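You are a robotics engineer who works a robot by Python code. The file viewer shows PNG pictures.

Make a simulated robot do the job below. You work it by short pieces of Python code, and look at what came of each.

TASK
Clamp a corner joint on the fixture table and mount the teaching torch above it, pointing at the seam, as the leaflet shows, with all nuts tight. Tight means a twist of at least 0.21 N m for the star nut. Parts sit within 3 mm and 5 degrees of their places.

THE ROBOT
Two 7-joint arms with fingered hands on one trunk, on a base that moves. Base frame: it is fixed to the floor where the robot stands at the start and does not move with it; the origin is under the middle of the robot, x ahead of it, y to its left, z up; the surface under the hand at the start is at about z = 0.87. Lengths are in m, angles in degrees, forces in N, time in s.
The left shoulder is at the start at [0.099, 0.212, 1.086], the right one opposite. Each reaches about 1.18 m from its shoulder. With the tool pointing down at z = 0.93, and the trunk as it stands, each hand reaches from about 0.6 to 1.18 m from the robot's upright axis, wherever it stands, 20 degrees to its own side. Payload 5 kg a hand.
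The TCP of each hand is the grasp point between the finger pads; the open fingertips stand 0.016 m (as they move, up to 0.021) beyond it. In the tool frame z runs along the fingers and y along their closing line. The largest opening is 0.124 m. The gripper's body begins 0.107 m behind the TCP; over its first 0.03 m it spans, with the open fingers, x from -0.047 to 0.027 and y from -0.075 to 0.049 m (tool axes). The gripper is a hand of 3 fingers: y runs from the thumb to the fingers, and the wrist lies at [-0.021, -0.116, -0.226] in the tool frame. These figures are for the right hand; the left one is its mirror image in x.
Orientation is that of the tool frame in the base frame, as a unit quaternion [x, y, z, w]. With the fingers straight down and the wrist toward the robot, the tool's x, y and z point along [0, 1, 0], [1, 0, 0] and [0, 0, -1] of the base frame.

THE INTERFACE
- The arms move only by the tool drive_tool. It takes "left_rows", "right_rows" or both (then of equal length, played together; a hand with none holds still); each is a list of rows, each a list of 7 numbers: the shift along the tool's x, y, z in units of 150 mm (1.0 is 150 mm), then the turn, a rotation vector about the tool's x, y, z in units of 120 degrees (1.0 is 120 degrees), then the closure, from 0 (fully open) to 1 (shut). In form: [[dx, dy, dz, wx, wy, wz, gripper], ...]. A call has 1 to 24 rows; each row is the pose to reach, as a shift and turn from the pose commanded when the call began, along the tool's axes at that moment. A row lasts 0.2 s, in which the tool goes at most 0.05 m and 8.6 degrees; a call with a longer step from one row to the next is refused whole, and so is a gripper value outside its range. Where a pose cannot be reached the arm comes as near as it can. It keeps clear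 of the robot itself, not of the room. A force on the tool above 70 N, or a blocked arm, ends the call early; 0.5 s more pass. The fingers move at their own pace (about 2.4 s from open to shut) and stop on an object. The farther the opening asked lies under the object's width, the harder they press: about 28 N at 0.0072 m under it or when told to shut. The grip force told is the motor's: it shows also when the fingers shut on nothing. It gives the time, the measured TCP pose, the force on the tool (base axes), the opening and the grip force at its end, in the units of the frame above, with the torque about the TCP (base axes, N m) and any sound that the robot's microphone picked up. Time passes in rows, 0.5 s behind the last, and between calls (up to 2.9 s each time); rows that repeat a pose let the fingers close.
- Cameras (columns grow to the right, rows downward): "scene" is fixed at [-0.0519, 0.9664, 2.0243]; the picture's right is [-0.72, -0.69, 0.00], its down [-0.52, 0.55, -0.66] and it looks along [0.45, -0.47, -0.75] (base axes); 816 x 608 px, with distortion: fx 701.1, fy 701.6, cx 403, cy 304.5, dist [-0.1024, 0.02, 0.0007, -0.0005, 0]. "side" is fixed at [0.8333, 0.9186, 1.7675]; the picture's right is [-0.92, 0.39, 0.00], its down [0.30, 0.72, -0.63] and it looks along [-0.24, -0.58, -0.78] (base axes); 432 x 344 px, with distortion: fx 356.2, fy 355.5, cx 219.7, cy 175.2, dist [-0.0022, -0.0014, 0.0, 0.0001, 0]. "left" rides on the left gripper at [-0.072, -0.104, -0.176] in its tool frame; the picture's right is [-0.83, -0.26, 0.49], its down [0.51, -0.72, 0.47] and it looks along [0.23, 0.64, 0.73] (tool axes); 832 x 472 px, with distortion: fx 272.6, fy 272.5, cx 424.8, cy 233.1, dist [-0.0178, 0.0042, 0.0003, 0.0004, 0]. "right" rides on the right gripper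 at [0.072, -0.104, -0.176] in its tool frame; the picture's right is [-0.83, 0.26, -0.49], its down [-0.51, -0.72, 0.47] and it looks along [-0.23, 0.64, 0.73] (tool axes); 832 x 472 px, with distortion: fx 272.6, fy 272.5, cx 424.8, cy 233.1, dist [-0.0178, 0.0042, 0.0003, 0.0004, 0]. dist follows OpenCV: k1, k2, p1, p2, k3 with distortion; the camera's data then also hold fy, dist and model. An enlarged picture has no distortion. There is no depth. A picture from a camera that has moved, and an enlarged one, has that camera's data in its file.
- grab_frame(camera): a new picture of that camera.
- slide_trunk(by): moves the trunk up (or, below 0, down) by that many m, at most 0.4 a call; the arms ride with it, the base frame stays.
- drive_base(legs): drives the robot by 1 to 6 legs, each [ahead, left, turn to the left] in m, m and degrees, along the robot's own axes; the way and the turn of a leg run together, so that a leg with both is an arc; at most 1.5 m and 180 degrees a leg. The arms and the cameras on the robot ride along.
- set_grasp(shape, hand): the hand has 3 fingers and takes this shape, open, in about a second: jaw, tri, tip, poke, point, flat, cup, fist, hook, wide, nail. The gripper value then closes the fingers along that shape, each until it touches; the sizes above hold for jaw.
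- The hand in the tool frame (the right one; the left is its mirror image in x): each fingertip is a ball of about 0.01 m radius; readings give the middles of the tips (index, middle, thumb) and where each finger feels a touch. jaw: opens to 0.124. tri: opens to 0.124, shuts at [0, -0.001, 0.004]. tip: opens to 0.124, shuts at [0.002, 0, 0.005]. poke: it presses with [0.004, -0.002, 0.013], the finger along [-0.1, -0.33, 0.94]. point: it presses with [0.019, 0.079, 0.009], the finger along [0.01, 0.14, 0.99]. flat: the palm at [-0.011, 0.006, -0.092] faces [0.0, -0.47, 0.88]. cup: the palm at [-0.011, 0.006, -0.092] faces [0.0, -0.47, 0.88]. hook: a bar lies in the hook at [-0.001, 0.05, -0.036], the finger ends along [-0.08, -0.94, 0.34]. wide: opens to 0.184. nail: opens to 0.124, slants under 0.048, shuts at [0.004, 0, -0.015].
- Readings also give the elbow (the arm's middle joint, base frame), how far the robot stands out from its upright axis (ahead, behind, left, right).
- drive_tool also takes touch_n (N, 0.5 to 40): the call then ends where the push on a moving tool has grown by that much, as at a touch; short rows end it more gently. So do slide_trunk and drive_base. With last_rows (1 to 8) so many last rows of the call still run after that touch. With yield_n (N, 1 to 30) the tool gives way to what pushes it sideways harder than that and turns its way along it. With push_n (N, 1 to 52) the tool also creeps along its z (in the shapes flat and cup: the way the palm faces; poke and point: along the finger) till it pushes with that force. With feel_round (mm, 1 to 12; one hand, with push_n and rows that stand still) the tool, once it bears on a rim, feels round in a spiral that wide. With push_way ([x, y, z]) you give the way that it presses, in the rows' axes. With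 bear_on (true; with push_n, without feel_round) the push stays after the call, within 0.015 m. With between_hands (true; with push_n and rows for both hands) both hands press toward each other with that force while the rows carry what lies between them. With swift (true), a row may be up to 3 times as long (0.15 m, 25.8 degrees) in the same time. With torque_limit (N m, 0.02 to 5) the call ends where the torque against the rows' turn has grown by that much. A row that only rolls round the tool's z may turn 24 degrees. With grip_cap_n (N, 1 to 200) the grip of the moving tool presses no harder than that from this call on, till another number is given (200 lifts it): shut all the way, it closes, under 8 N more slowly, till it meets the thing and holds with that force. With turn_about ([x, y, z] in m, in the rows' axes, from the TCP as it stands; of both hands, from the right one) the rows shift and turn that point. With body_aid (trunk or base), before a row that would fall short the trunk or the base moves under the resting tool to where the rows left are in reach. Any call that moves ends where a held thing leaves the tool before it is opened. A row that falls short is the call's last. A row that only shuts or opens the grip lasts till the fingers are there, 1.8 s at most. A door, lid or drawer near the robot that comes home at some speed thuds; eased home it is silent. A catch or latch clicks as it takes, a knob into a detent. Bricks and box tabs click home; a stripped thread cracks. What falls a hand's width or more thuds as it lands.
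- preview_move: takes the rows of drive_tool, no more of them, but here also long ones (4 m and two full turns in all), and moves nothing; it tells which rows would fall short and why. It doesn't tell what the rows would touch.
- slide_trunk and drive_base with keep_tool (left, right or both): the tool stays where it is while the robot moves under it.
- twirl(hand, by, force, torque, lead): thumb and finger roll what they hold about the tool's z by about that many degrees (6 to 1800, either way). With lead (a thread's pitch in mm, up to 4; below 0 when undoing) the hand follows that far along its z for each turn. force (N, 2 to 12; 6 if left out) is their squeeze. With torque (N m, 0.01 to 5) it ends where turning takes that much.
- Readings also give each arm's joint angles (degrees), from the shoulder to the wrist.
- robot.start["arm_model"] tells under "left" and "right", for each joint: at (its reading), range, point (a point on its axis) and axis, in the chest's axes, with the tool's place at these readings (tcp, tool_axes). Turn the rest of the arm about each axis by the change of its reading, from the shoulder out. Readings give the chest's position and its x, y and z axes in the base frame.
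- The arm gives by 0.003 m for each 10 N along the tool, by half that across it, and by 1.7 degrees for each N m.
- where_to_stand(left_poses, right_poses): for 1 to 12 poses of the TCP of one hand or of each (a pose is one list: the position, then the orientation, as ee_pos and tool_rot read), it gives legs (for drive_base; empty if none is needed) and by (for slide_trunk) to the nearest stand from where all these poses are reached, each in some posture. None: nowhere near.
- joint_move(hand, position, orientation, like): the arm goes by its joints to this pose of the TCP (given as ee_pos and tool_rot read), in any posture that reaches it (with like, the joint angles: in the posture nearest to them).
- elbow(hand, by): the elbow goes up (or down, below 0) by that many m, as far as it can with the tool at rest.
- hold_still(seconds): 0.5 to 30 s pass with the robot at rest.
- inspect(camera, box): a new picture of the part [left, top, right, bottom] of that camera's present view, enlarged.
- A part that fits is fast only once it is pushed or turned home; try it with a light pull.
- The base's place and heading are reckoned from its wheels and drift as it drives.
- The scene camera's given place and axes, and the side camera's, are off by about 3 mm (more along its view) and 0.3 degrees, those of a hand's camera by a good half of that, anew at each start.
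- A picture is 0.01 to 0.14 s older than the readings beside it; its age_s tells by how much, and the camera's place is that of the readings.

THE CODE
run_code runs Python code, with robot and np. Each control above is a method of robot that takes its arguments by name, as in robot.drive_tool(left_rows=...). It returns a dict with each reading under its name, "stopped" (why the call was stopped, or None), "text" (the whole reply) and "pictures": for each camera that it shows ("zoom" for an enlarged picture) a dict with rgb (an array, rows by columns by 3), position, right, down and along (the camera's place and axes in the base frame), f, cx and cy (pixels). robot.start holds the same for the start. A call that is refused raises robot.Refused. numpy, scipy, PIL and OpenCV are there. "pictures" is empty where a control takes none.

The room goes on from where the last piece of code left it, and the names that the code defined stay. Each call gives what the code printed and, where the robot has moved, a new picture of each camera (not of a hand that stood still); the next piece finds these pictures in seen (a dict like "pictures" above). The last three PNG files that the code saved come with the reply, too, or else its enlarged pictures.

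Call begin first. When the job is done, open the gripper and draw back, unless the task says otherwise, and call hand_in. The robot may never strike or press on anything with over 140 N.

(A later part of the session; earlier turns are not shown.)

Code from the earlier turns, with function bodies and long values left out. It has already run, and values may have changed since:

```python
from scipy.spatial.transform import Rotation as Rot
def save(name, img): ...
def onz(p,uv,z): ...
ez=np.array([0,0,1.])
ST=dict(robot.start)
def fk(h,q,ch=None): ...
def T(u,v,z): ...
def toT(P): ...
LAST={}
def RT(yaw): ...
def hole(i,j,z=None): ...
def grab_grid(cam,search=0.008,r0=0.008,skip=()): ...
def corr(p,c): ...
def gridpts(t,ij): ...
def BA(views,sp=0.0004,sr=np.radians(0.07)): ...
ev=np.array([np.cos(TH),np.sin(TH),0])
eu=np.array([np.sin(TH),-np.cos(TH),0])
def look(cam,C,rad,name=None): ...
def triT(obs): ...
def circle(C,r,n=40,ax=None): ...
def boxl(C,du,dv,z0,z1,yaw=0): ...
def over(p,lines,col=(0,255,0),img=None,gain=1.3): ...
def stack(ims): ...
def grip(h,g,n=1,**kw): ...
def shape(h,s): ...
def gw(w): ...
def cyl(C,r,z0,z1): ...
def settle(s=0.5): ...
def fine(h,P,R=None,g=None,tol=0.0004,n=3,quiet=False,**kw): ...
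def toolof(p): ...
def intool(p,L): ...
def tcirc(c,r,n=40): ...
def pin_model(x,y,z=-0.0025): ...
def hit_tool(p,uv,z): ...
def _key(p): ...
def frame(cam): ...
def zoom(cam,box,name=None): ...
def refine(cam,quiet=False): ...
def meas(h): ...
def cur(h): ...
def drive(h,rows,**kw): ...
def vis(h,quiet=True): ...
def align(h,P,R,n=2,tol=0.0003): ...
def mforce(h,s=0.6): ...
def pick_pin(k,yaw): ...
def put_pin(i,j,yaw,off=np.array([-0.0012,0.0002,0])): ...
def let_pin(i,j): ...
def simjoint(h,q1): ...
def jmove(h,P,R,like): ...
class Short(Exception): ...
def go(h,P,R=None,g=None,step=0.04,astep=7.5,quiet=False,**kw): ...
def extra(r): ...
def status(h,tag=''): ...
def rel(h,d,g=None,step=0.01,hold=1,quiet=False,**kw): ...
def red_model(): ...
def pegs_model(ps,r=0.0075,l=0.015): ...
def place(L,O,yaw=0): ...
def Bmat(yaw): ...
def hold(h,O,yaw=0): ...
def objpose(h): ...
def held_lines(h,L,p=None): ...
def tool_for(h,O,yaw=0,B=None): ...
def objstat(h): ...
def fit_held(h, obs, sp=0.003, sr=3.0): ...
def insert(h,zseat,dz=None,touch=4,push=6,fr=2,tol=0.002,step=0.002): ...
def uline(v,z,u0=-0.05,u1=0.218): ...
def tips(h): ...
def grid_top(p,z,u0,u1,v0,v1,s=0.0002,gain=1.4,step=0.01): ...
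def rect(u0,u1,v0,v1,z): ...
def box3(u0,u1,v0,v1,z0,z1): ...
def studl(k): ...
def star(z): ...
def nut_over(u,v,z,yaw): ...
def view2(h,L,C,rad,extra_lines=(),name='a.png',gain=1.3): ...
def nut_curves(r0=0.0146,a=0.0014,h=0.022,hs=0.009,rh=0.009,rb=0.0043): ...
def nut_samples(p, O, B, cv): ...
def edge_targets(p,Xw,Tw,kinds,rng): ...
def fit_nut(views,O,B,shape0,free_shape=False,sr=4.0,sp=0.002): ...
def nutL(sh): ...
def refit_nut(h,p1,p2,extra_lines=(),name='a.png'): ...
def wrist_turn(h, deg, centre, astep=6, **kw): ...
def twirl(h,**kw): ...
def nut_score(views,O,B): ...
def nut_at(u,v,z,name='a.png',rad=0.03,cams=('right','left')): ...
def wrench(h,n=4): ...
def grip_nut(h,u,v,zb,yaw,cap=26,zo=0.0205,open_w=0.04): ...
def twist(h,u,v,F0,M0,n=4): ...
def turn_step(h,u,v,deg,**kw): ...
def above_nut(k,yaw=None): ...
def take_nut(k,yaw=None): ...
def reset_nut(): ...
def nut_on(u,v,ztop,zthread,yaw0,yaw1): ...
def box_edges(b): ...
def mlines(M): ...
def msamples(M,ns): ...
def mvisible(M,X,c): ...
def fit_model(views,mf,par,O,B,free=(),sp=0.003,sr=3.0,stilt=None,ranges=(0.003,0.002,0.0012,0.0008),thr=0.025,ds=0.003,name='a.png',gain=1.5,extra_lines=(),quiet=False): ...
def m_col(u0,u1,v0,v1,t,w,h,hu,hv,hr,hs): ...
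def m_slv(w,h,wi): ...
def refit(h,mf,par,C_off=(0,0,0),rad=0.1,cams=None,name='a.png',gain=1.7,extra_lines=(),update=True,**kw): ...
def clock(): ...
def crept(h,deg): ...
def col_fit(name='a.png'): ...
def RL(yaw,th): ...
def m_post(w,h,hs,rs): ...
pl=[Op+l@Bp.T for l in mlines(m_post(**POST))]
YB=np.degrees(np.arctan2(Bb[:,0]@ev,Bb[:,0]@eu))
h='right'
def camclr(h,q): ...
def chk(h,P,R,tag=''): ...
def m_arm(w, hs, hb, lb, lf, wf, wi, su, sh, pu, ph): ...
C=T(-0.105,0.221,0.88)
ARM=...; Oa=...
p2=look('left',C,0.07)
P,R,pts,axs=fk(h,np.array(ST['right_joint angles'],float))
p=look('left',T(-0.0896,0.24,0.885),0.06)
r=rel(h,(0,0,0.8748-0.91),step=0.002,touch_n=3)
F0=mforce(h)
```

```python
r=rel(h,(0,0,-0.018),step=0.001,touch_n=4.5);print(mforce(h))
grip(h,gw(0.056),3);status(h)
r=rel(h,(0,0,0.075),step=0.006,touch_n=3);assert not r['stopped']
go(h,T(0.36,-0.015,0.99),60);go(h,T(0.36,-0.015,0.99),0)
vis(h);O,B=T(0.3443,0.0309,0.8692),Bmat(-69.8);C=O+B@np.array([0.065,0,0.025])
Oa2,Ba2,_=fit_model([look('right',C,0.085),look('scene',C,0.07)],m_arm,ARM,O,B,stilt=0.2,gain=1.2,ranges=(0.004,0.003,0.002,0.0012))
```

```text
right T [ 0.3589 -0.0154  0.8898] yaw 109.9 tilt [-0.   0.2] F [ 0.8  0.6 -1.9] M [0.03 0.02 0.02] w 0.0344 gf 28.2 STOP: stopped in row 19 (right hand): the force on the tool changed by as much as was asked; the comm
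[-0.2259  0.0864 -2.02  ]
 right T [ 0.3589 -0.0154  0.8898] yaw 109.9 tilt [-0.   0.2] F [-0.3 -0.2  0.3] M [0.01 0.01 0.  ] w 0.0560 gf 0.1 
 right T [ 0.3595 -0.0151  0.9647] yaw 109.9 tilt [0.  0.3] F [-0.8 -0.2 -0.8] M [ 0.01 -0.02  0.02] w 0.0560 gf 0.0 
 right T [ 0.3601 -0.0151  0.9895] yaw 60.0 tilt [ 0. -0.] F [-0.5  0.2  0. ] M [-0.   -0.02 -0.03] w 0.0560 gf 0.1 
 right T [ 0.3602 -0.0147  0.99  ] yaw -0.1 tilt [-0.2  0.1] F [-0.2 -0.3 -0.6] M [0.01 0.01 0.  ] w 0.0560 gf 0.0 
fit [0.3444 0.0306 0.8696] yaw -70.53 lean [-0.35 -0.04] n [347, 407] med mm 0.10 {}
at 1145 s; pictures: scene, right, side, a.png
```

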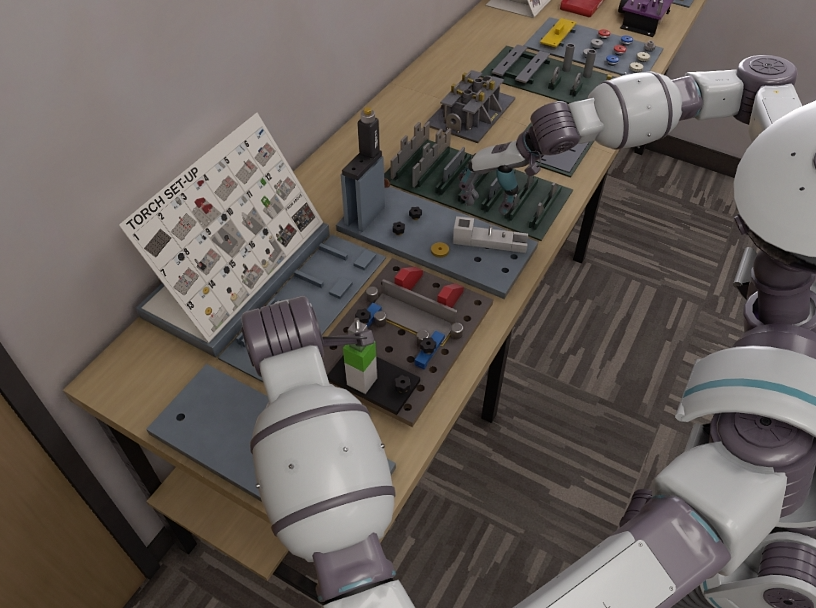

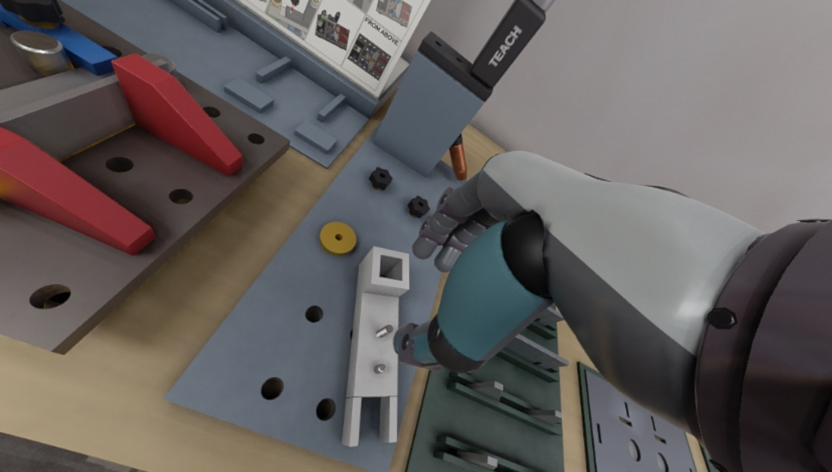

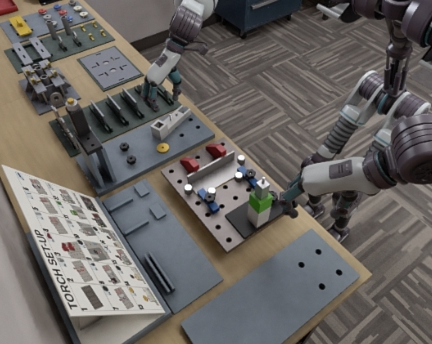

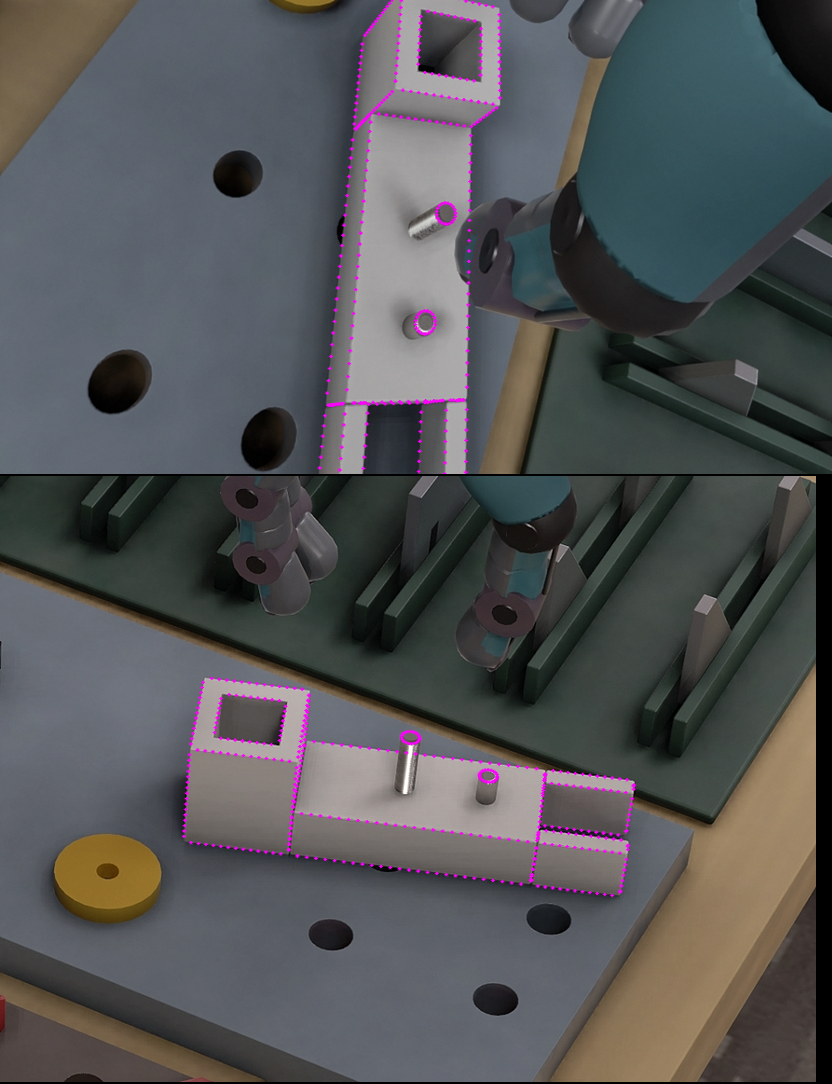

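```python
ya=-70.5;Cg=T(0.3444,0.0306,0.8692)+Bmat(ya)@np.array([0.0504,0,0.0198])
go(h,Cg+ez*0.08,ya);go(h,Cg+ez*0.04,ya,step=0.01);print(ST['right_joint angles'])
O,B=T(0.3444,0.0306,0.8692),Bmat(ya);C=O+B@np.array([0.04,0,0.025])
p=look('right',C,0.075);O1,B1,_=fit_model([p],m_arm,ARM,O,B,stilt=0.2,gain=1.2,name='b.png')
Pt,Rt=toolof(p);d=O1+B1@np.array([0.0504,0,0.0198])-Pt;d=np.array([d@eu,d@ev,d[2]]);print(d)
assert np.abs(d[:2]).max()<0.004
rel(h,(d[0],d[1],0),quiet=True)
r=rel(h,(0,0,-0.04),step=0.002,touch_n=3);assert not r['stopped']
grip(h,1.0,4,grip_cap_n=30);status(h);print(ST['right_fingertips'],LAST['r'].get('right_touch'))
hold(h,O,ya)
rel(h,(0,0,0.008),step=0.002);print(wrench(h,3))
rel(h,(0,0,0.05),step=0.01)
```

```text
right T [ 0.3608 -0.0168  0.9689] yaw -70.5 tilt [ 0.1 -0.1] F [-0.8 -0.2  0.5] M [-0.01  0.01  0.  ] w 0.0560 gf 0.0 
 right T [ 0.3613 -0.017   0.9289] yaw -70.5 tilt [ 0. -0.] F [-0.4  0.1  0.6] M [-0.02 -0.   -0.02] w 0.0560 gf 0.0 
[100.1, 58.4, -91.1, 113.2, 49.1, -103.8, 124.2]
fit [0.3433 0.0322 0.8694] yaw -70.41 lean [-0.2  -0.08] n [262] med mm 0.07 {}
[-0.0007  0.0018 -0.0382]
 right T [ 0.3607 -0.0152  0.8888] yaw -70.5 tilt [ 0.1 -0.1] F [ 0.1 -0.4  0.2] M [ 0.01  0.01 -0.01] w 0.0560 gf 0.1 
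 right T [ 0.3607 -0.0152  0.8888] yaw -70.5 tilt [ 0.1 -0.1] F [0.6 1.  0.4] M [-0.06 -0.03  0.03] w 0.0353 gf 28.3 
[[0.0126, 0.0271, 0.0053], [-0.0132, 0.0264, 0.0041], [-0.0003, -0.03, 0.0028]] [[0.0118, 0.0195, 0.0047], [-0.0125, 0.0191, 0.0053], [0.0, -0.0225, 0.0031]]
 right T [ 0.3607 -0.0152  0.8968] yaw -70.5 tilt [ 0.1 -0.1] F [-0.6 -0.9 -4.2] M [0.03 0.01 0.01] w 0.0346 gf 28.1 
(array([-0.0203, -0.1666, -4.1833]), array([-0.0121, -0.0073,  0.0033]))
 right T [ 0.3607 -0.0151  0.9468] yaw -70.5 tilt [ 0.1 -0.1] F [-0.4  0.3 -5.3] M [ 0.03 -0.01  0.  ] w 0.0338 gf 28.3
at 1159 s; pictures: scene, right, side, b.png
```

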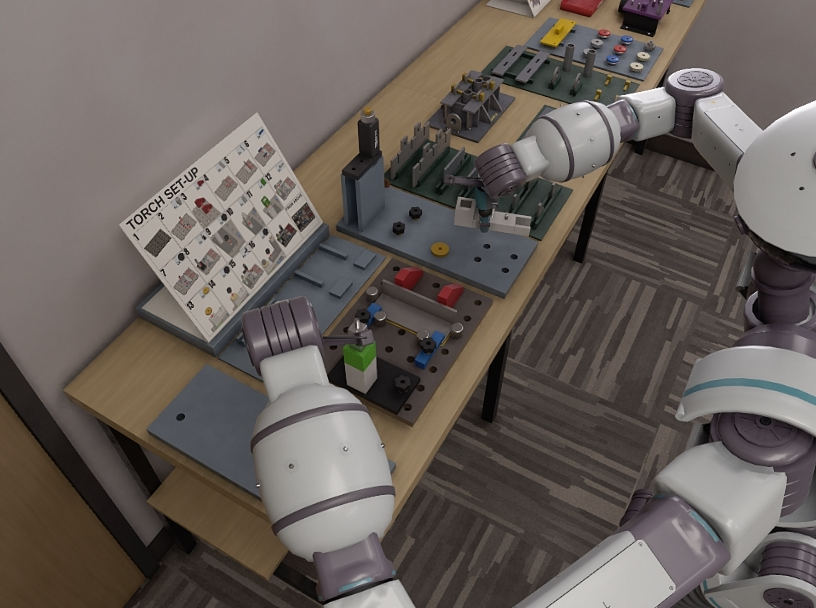

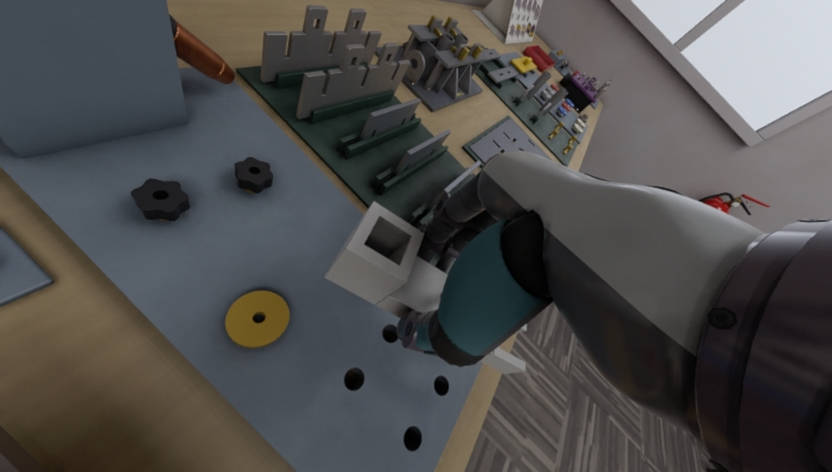

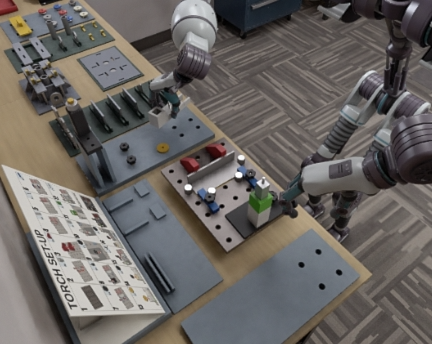

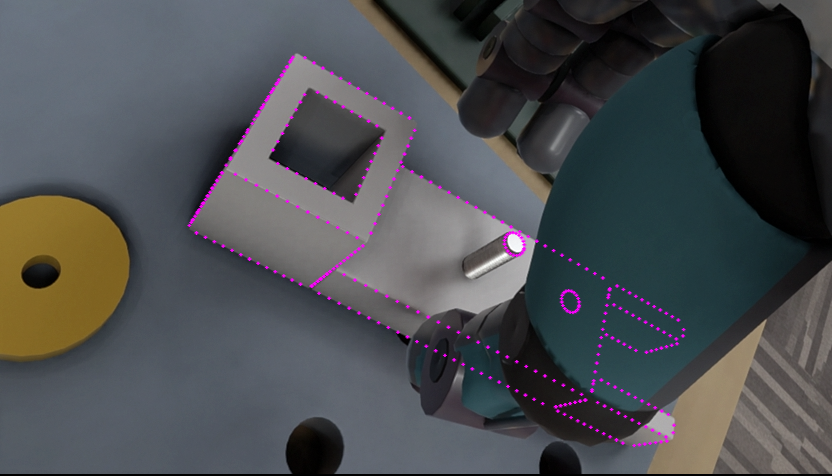

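```python
pt2=look('right',T(0.37,0.27,0.92),0.08)
go(h,T(0.33,-0.01,1.02),-20,step=0.025,astep=5)
go(h,T(0.15,0.0,1.13),0,step=0.025,astep=5)
go('left',T(-0.33,0.02,1.12),-45)
P,R=tool_for(h,T(-0.15,0.0003,1.12),YB);go(h,P+eu*0.08,R,step=0.025);go(h,P,R,step=0.015);print(ST['right_joint angles'])
O,B,_=refit(h,m_arm,ARM,(0.05,0,0.01),0.085,gain=1.2,ranges=(0.004,0.003,0.002,0.0012,0.0008),extra_lines=pl)
```

```text
right T [ 0.3299 -0.0097  1.0196] yaw -20.0 tilt [ 0.1 -0. ] F [ 0.5  0.5 -4.3] M [0.   0.   0.03] w 0.0338 gf 28.1 
 right T [ 0.1505 -0.0004  1.1299] yaw -0.1 tilt [ 0.1 -0. ] F [-0.9  0.  -4.1] M [0.04 0.02 0.  ] w 0.0335 gf 28.5 
 left T [-0.3301  0.0199  1.1199] yaw -45.0 tilt [0.  0.1] F [-0.1  0.   0.9] M [ 0.01 -0.   -0.01] w 0.0623 gf 0.0 
 right T [-0.0219  0.0004  1.1391] yaw -0.5 tilt [0.1 0.1] F [-0.5 -0.6 -4.7] M [0.03 0.   0.03] w 0.0335 gf 27.9 
 right T [-0.1014 -0.      1.1396] yaw -0.5 tilt [0.1 0.1] F [ 0.4 -0.9 -4.6] M [ 0.    0.   -0.02] w 0.0335 gf 28.1 
[118.2, 22.2, -86.2, 109.7, 59.4, -91.9, 86.2]
fit [-0.1524 -0.0009  1.1238] yaw -0.89 lean [ 2.07 -0.04] n [274, 307] med mm 0.10 {}
at 1169 s; pictures: scene, right, left, side, a.png
```

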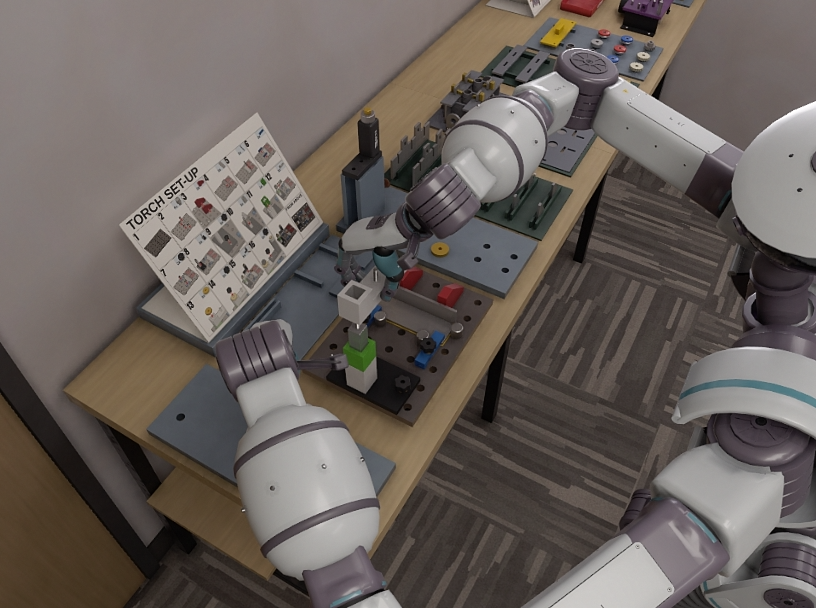

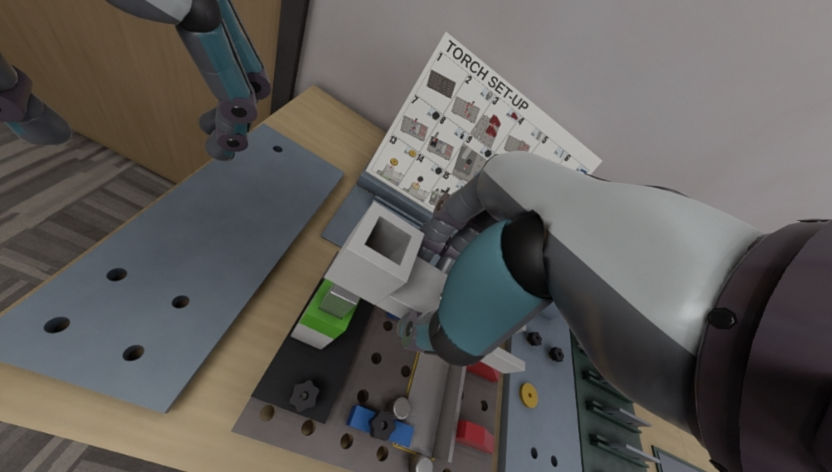

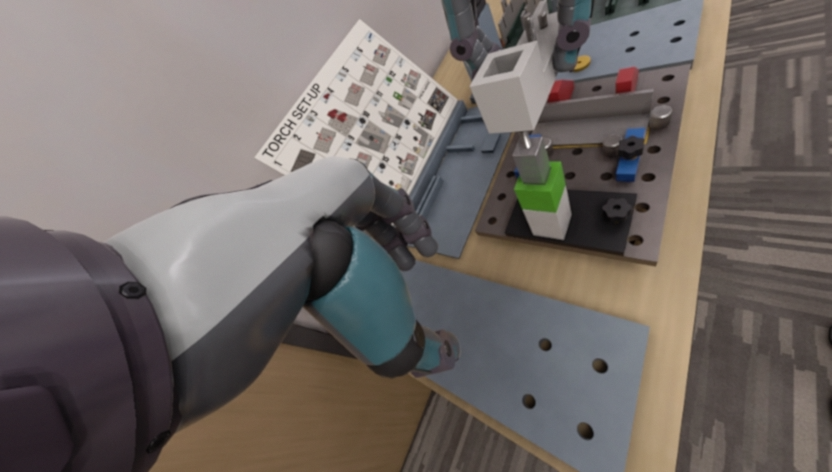

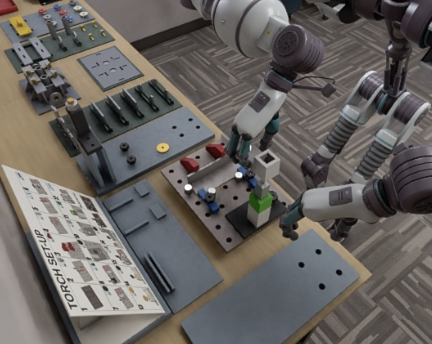

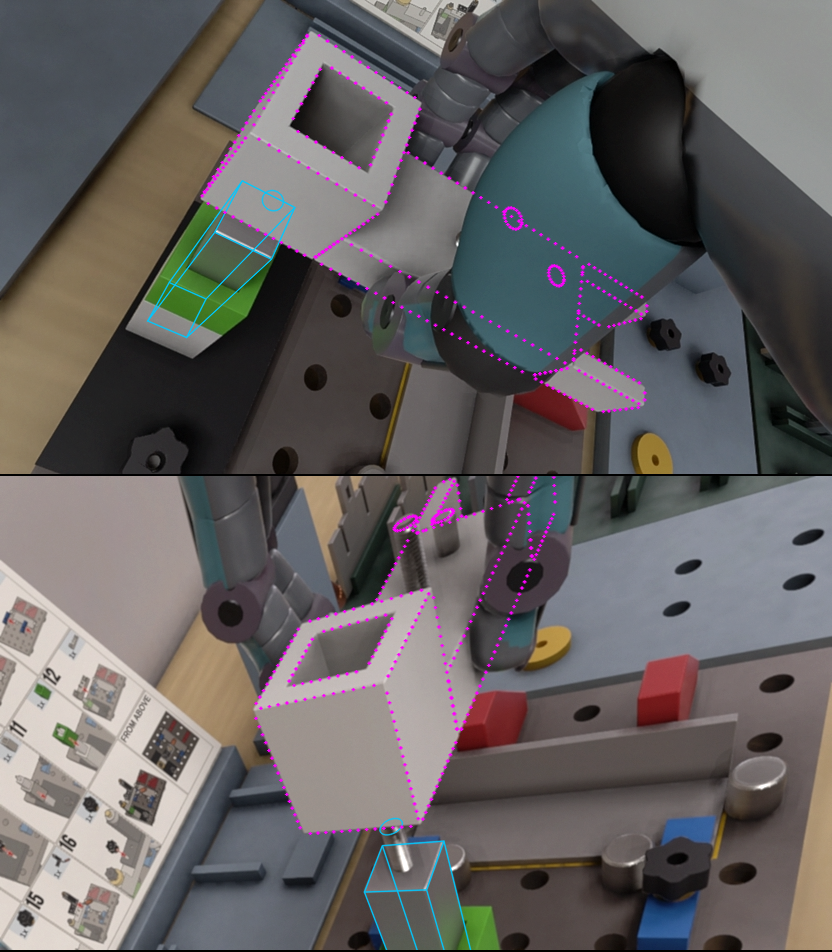

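```python
P,R=tool_for(h,T(-0.15,0.0003,1.112),YB);go(h,P,R,step=0.005,astep=1.5,quiet=True)
P,R=tool_for(h,T(-0.15,0.0003,1.0862),YB);go(h,P,R,step=0.005,touch_n=3)
for k in range(3):
    O,B,_=refit(h,m_arm,ARM,(0.04,0,0.01),0.08,gain=1.2,extra_lines=pl)
    d=np.array([-0.15,0.0003])-toT(O)[:2];Bt=Bmat(YB).T@B
    if np.abs(d).max()<0.0005 and np.degrees(Rot.from_matrix(Bt).magnitude())<0.5:break
    P,R=tool_for(h,T(-0.15,0.0003,1.085),YB);go(h,P,R,step=0.002,quiet=True)
r=rel(h,(d[0],d[1],-0.015),step=0.001,touch_n=3);objstat(h);print(mforce(h))
O,B,_=refit(h,m_arm,ARM,(0.04,0,0.01),0.08,gain=1.2,extra_lines=pl)
```

```text
right T [-0.1     0.0017  1.1042] yaw -0.1 tilt [2.1 0.3] F [-0.3  0.2 -4.9] M [ 0.03  0.01 -0.01] w 0.0338 gf 27.9 
fit [-0.1495  0.0003  1.0857] yaw -0.82 lean [-0.34  0.12] n [273, 325] med mm 0.09 {}
 right T [-0.1001  0.0016  1.0893] yaw -0.1 tilt [2.2 0.2] F [-1.4 -0.3 -3.4] M [0.03 0.04 0.  ] w 0.0330 gf 28.1 
  obj [-0.15    0.0003  1.0708] yaw -0.81 up leans (u,v) [-0.34  0.12]
[-0.0141 -0.0995 -4.13  ]
fit [-0.15    0.0005  1.0711] yaw -0.94 lean [-0.12  0.07] n [276, 330] med mm 0.14 {}
at 1176 s; pictures: scene, right, side, a.png
```

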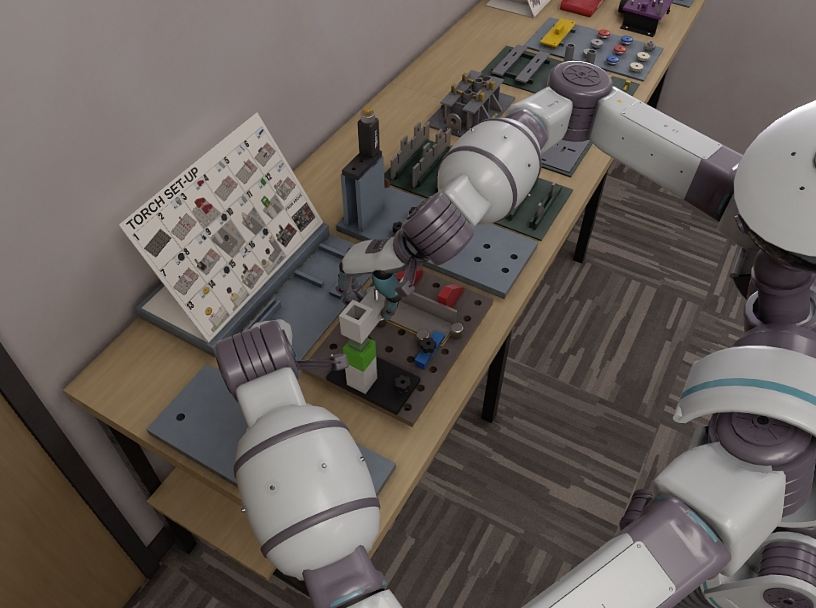

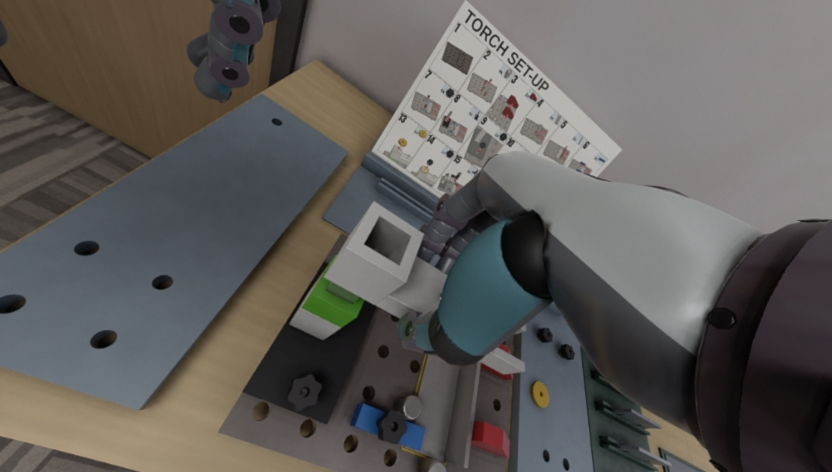

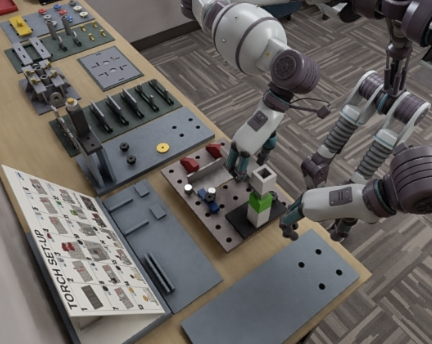

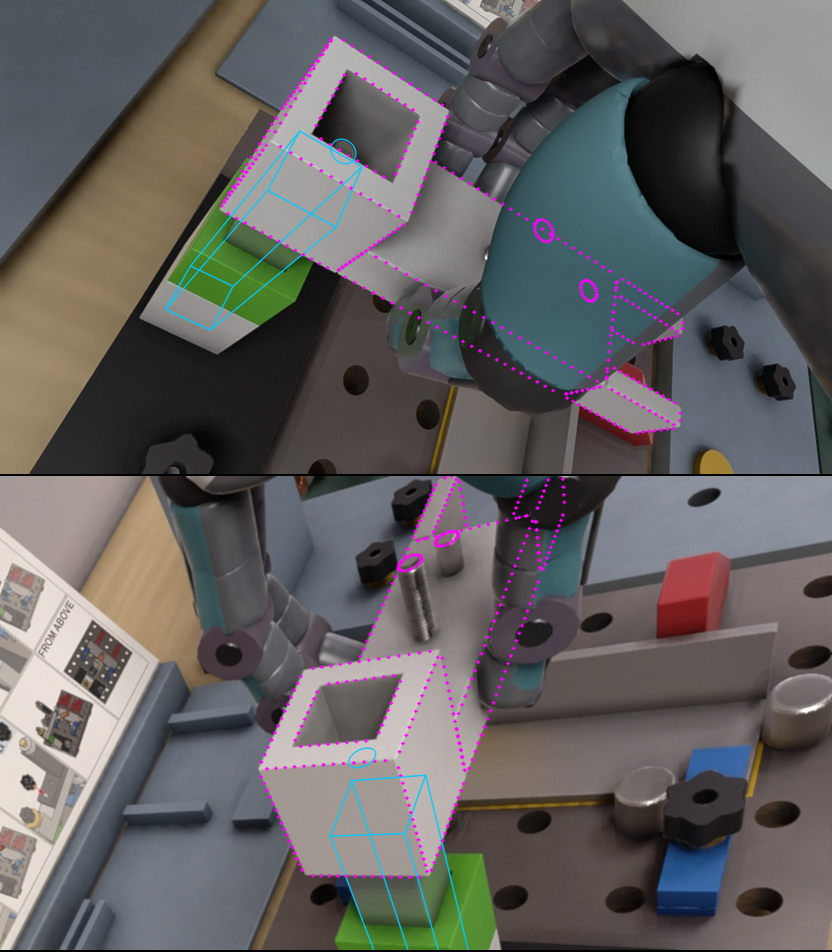

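```python
P,R=tool_for(h,T(-0.15,0.0003,1.06),-0.1);r=go(h,P,R,step=0.002,touch_n=4);print(mforce(h))
r=rel(h,(0,0,-0.02),step=0.002,touch_n=4);print(mforce(h))
if not r['stopped']:r=rel(h,(0,0,-0.0085),step=0.001,touch_n=4);print(mforce(h))
O,B,_=refit(h,m_arm,ARM,(0.04,0,0.02),0.08,gain=1.2,extra_lines=pl)
```

```text
right T [-0.0999  0.0021  1.0782] yaw 0.7 tilt [2.1 0.4] F [ 0.4  0.8 -4.1] M [ 0.01  0.01 -0.05] w 0.0330 gf 28.2 
[-0.215   0.9693 -4.18  ]
 right T [-0.0999  0.002   1.0582] yaw 0.7 tilt [2.1 0.3] F [-0.4  0.1 -4.1] M [ 0.06 -0.02  0.  ] w 0.0331 gf 27.6 
[-0.5428  0.4731 -4.54  ]
 right T [-0.0999  0.002   1.0497] yaw 0.7 tilt [2.1 0.3] F [ 1.7  1.6 -1.9] M [ 0.05  0.06 -0.05] w 0.0337 gf 27.8 
[ 0.9948  0.4868 -1.52  ]
fit [-0.1506 -0.      1.0331] yaw -0.32 lean [ 0.71 -0.3 ] n [271, 317] med mm 0.10 {}
at 1184 s; pictures: scene, right, side, a.png
```

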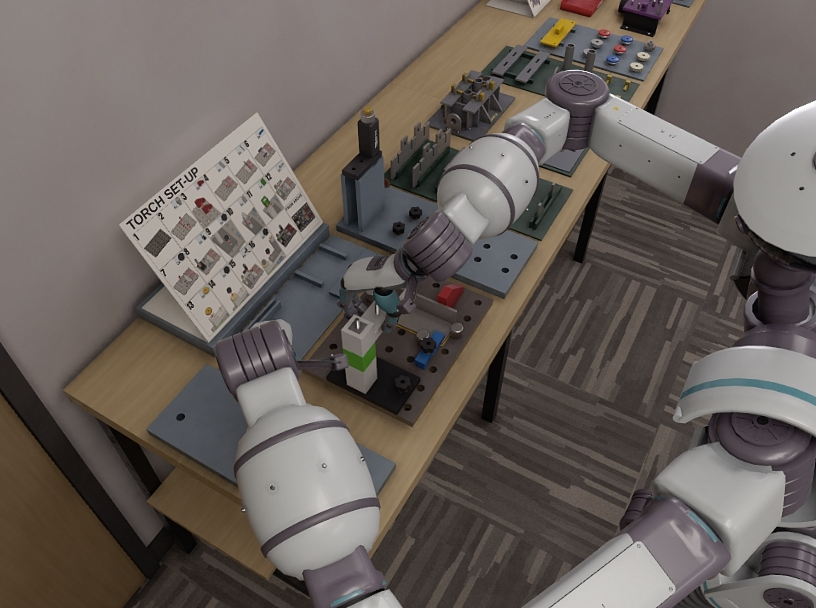

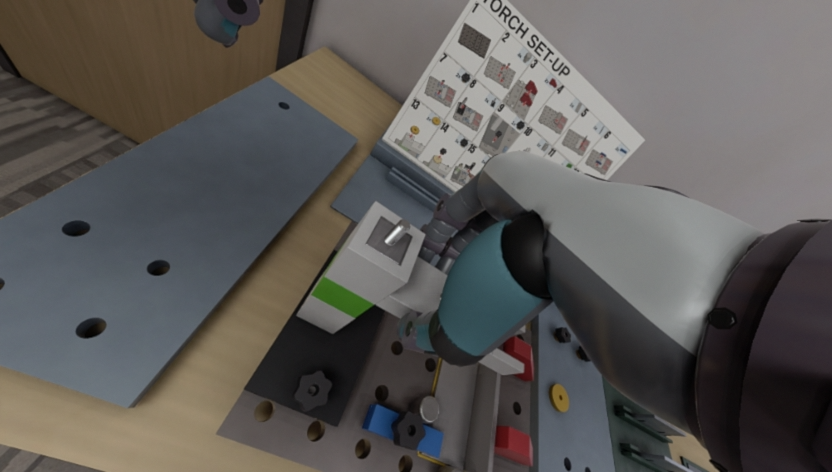

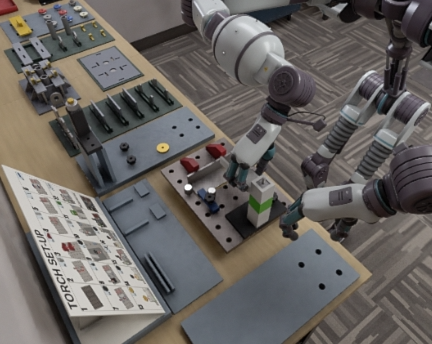

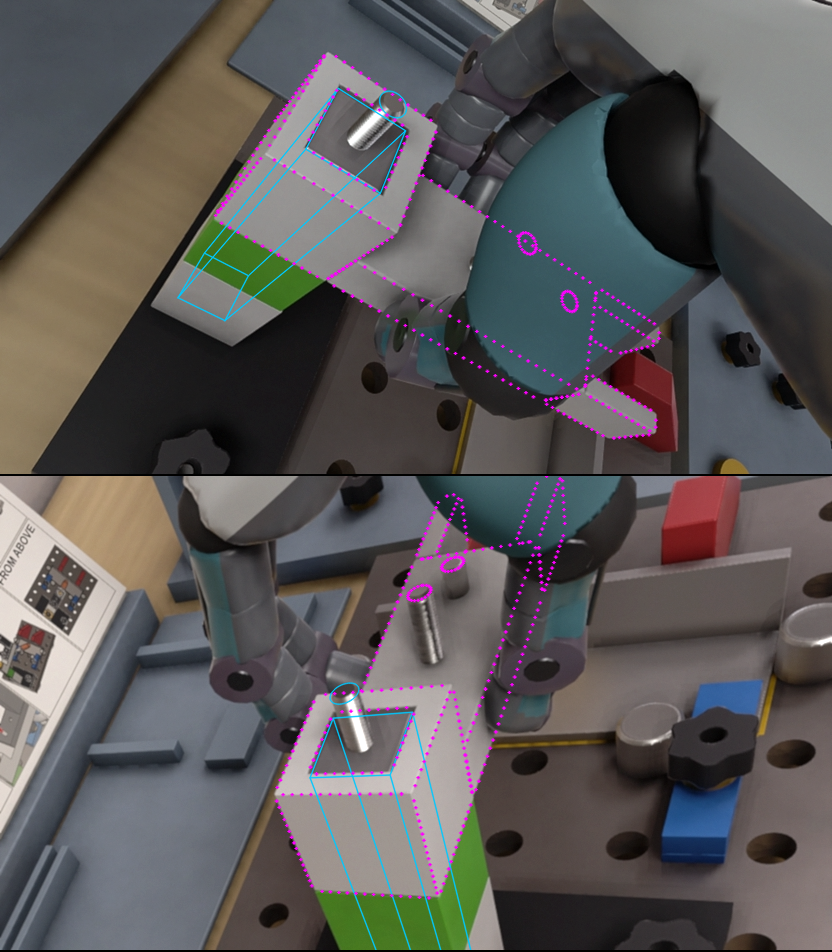

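```python
grip(h,gw(0.058),3);status(h)
r=rel(h,(0,0,0.075),step=0.006,touch_n=3);assert not r['stopped']
go(h,T(0.03,0.02,1.16),15)
def arm_now(name='a.png',cams=('right','left'),**kw):
    for c in cams:
        if c in('left','right'):vis(c)
    O,B=T(-0.15,0.0002,1.033),Bmat(-0.3);C=O+B@np.array([0.065,0,0.025])
    return fit_model([look(c,C,0.085) for c in cams],m_arm,ARM,O,B,gain=1.2,name=name,**kw)
Oa3,Ba3,_=arm_now()
```

```text
right T [-0.1005  0.0017  1.0506] yaw 0.7 tilt [2.1 0.3] F [-0.   0.2 -0.1] M [-0.03 -0.    0.04] w 0.0576 gf 0.0 
 right T [-0.1007  0.0017  1.125 ] yaw 0.8 tilt [2.2 0.3] F [ 0.5  0.6 -1. ] M [-0.   -0.01 -0.02] w 0.0576 gf 0.0 
 right T [0.03   0.0202 1.16  ] yaw 15.0 tilt [-0.1 -0.1] F [-0.5  1.   0.3] M [-0.   -0.01  0.  ] w 0.0576 gf 0.0 
fit [-0.1503  0.0001  1.033 ] yaw -0.36 lean [ 0.68 -0.17] n [407, 359] med mm 0.10 {}
at 1191 s; pictures: scene, right, side, a.png
```

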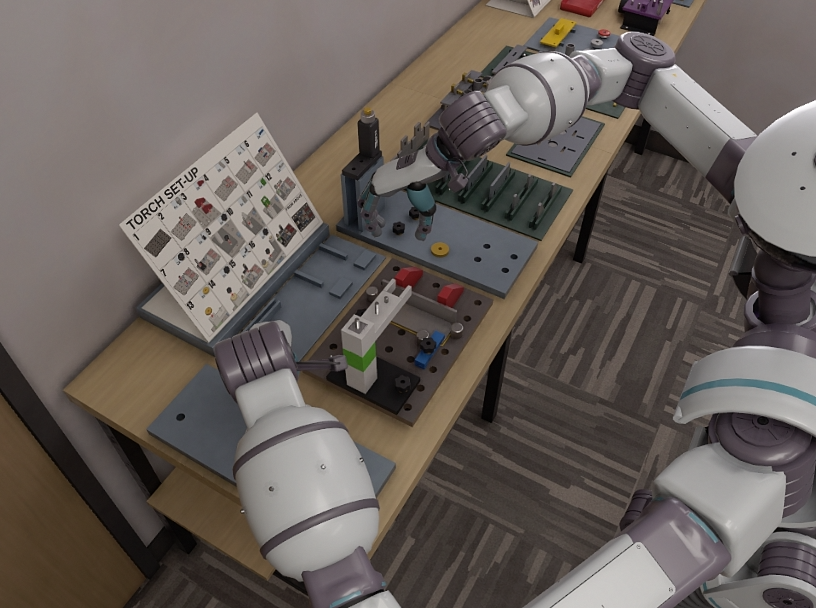

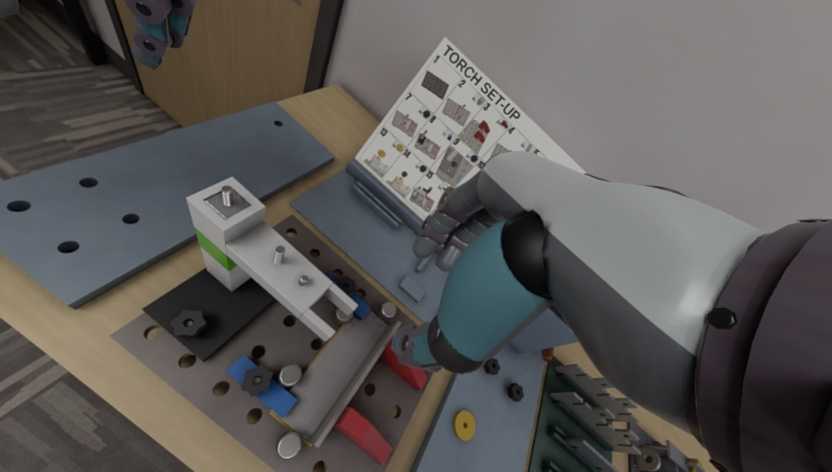

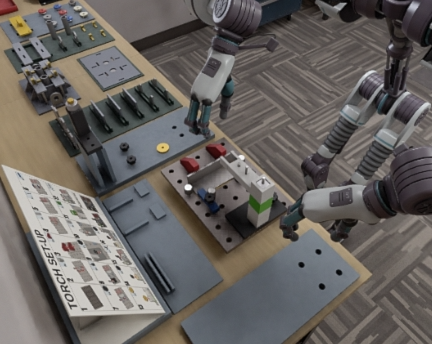

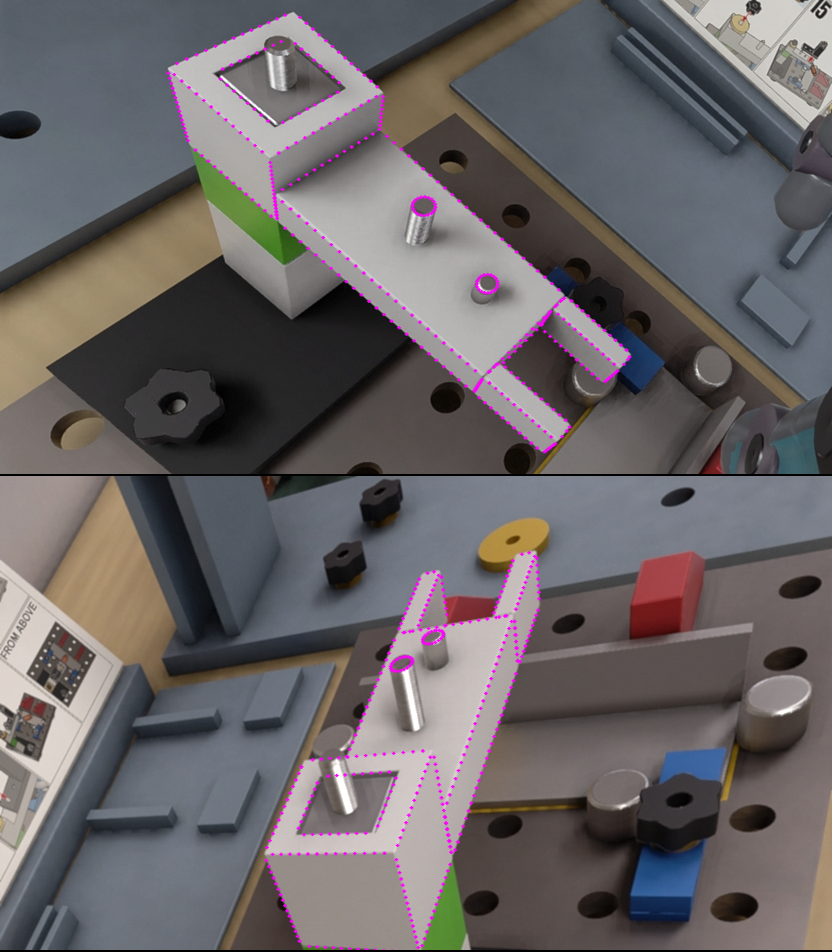

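```python
def m_wash(r,t,ri):
    occ=[(-r*np.cos(a)*0.99,r*np.cos(a)*0.99,-r*np.sin(a)*0.99,r*np.sin(a)*0.99,0,t) for a in np.radians([10,22,34,45,56,68,80])]
    return dict(boxes=[],occ=occ,curves=[tcirc((0,0,t),r,80),tcirc((0,0,0),r,80),tcirc((0,0,t),ri,40)],mag=1)
go(h,T(0.26,0.04,1.10),10)
go(h,T(0.2811,0.0585,0.93),0,g=gw(0.056))
vis(h);C=T(0.2811,0.0585,0.873)
p1=look(h,C,0.03);p2=look('scene',C,0.03)
Ow,Bw,WSH=fit_model([p1,p2],m_wash,dict(r=0.021,t=0.008,ri=0.0043),T(0.2811,0.0585,0.8692),Bmat(0),free=['r','t','ri'],stilt=0.1,sr=0.1,gain=1.2)
print(toT(toolof(p1)[0]))
```

```text
right T [0.2604 0.0392 1.1   ] yaw 10.1 tilt [0.1 0.1] F [ 0.6 -1.2 -0.3] M [-0.   -0.02  0.02] w 0.0576 gf 0.0 
 right T [0.2814 0.0576 0.93  ] yaw -0.1 tilt [0.1 0. ] F [0.1 1.1 0.4] M [-0.01  0.    0.05] w 0.0567 gf 0.0 
fit [0.2809 0.0585 0.8692] yaw 0.00 lean [ 0.01 -0.02] n [79, 82] med mm 0.08 {'r': np.float64(0.021), 't': np.float64(0.0079), 'ri': np.float64(0.0044)}
[0.2831 0.0571 0.931 ]
at 1195 s; pictures: scene, right, side, a.png
```

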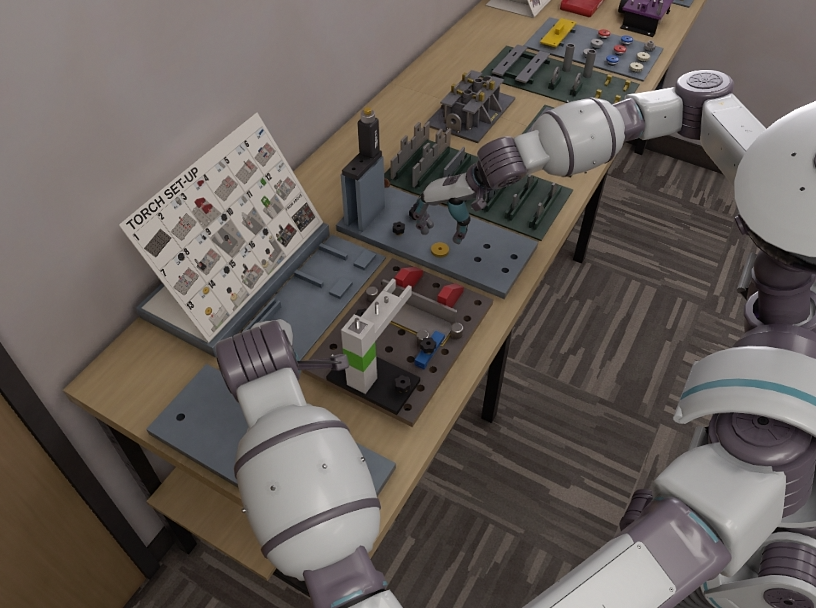

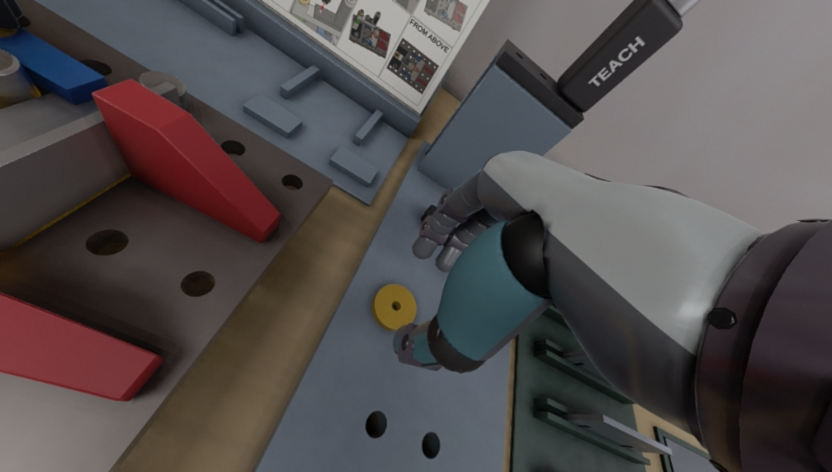

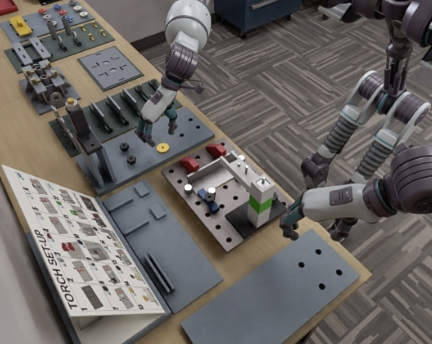

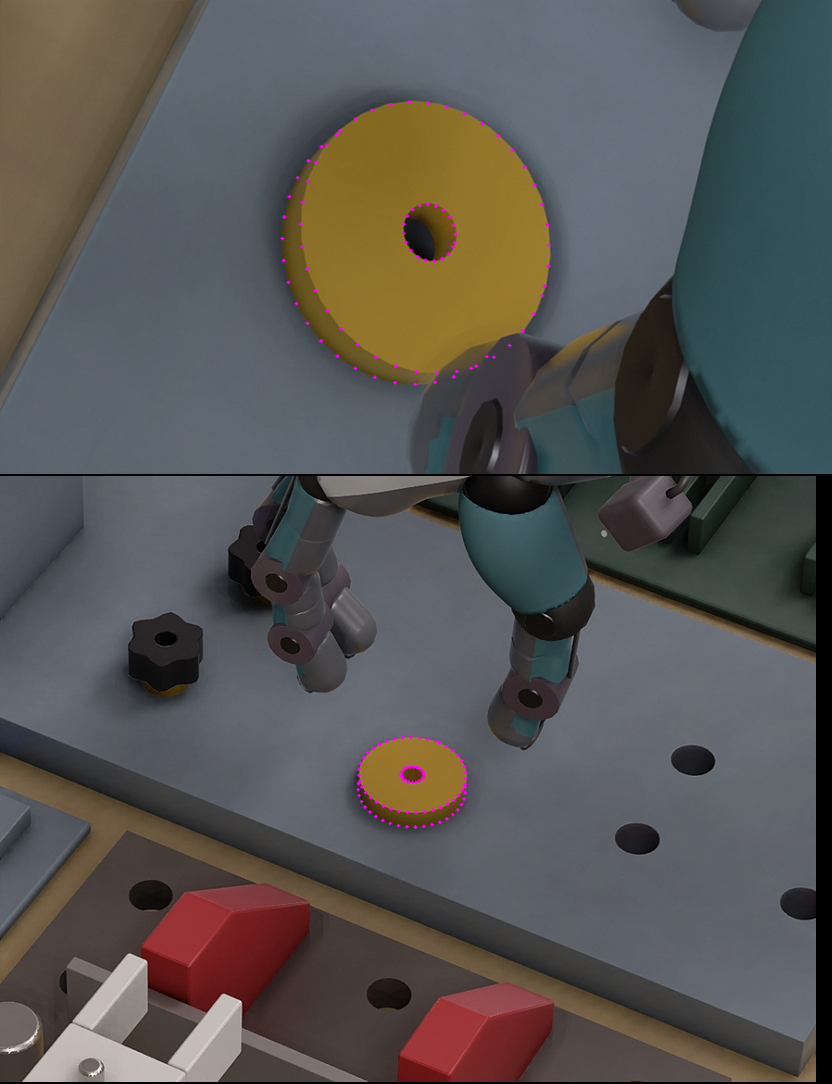

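```python
R=Rot.from_rotvec(eu*np.radians(1.8)).as_matrix()@RT(0)
print('tips dz',[ (R@np.array(t))[2] for t in ST['right_fingertips']])
go(h,T(0.2809,0.0575,0.895),R,g=gw(0.052),step=0.01)
p1=look(h,C,0.03);O1,B1,_=fit_model([p1],m_wash,WSH,Ow,Bmat(0),stilt=0.1,sr=0.1,gain=1.2,name=None)
Pt,Rt=toolof(p1);d=O1-Pt-Rt@np.array([0,0.001,0.02]);d=np.array([d@eu,d@ev,d[2]]);print(d)
rel(h,(d[0],d[1],-0.005),quiet=True)
r=rel(h,(0,0,-0.010),step=0.0005,touch_n=2);print(r.get('right_touch'),ST['right_fingertips']);print(mforce(h),LAST['r'].get('right_touch'))
p=look('scene',C,0.03);save('a.png',over(p,[t[None] for t in tips(h)],gain=1.6))
```

```text
tips dz [np.float64(-0.003722819756270086), np.float64(-0.004000684193025116), np.float64(-0.005119954113565544)]
 right T [0.2809 0.0577 0.895 ] yaw -0.0 tilt [-0.   1.8] F [-0.5 -0.1  0.2] M [ 0.03  0.01 -0.02] w 0.0525 gf 0.1 
fit [0.2792 0.0586 0.8707] yaw -0.00 lean [-0.01 -0.  ] n [78] med mm 0.04 {}
[ 0.0004 -0.0017 -0.0054]
 right T [0.2802 0.0544 0.8882] yaw -0.2 tilt [-0.1  1.6] F [0.3 0.  0.9] M [ 0.03  0.   -0.02] w 0.0527 gf 0.0 STOP: stopped in row 8 (right hand): the force on the tool changed by as much as was asked; the comma
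None [[0.0113, 0.0357, 0.0052], [-0.0129, 0.0364, 0.0048], [-0.0002, -0.0372, 0.0027]]
[ 0.0097 -0.0024  0.51  ] None
at 1199 s; pictures: scene, right, side, a.png
```

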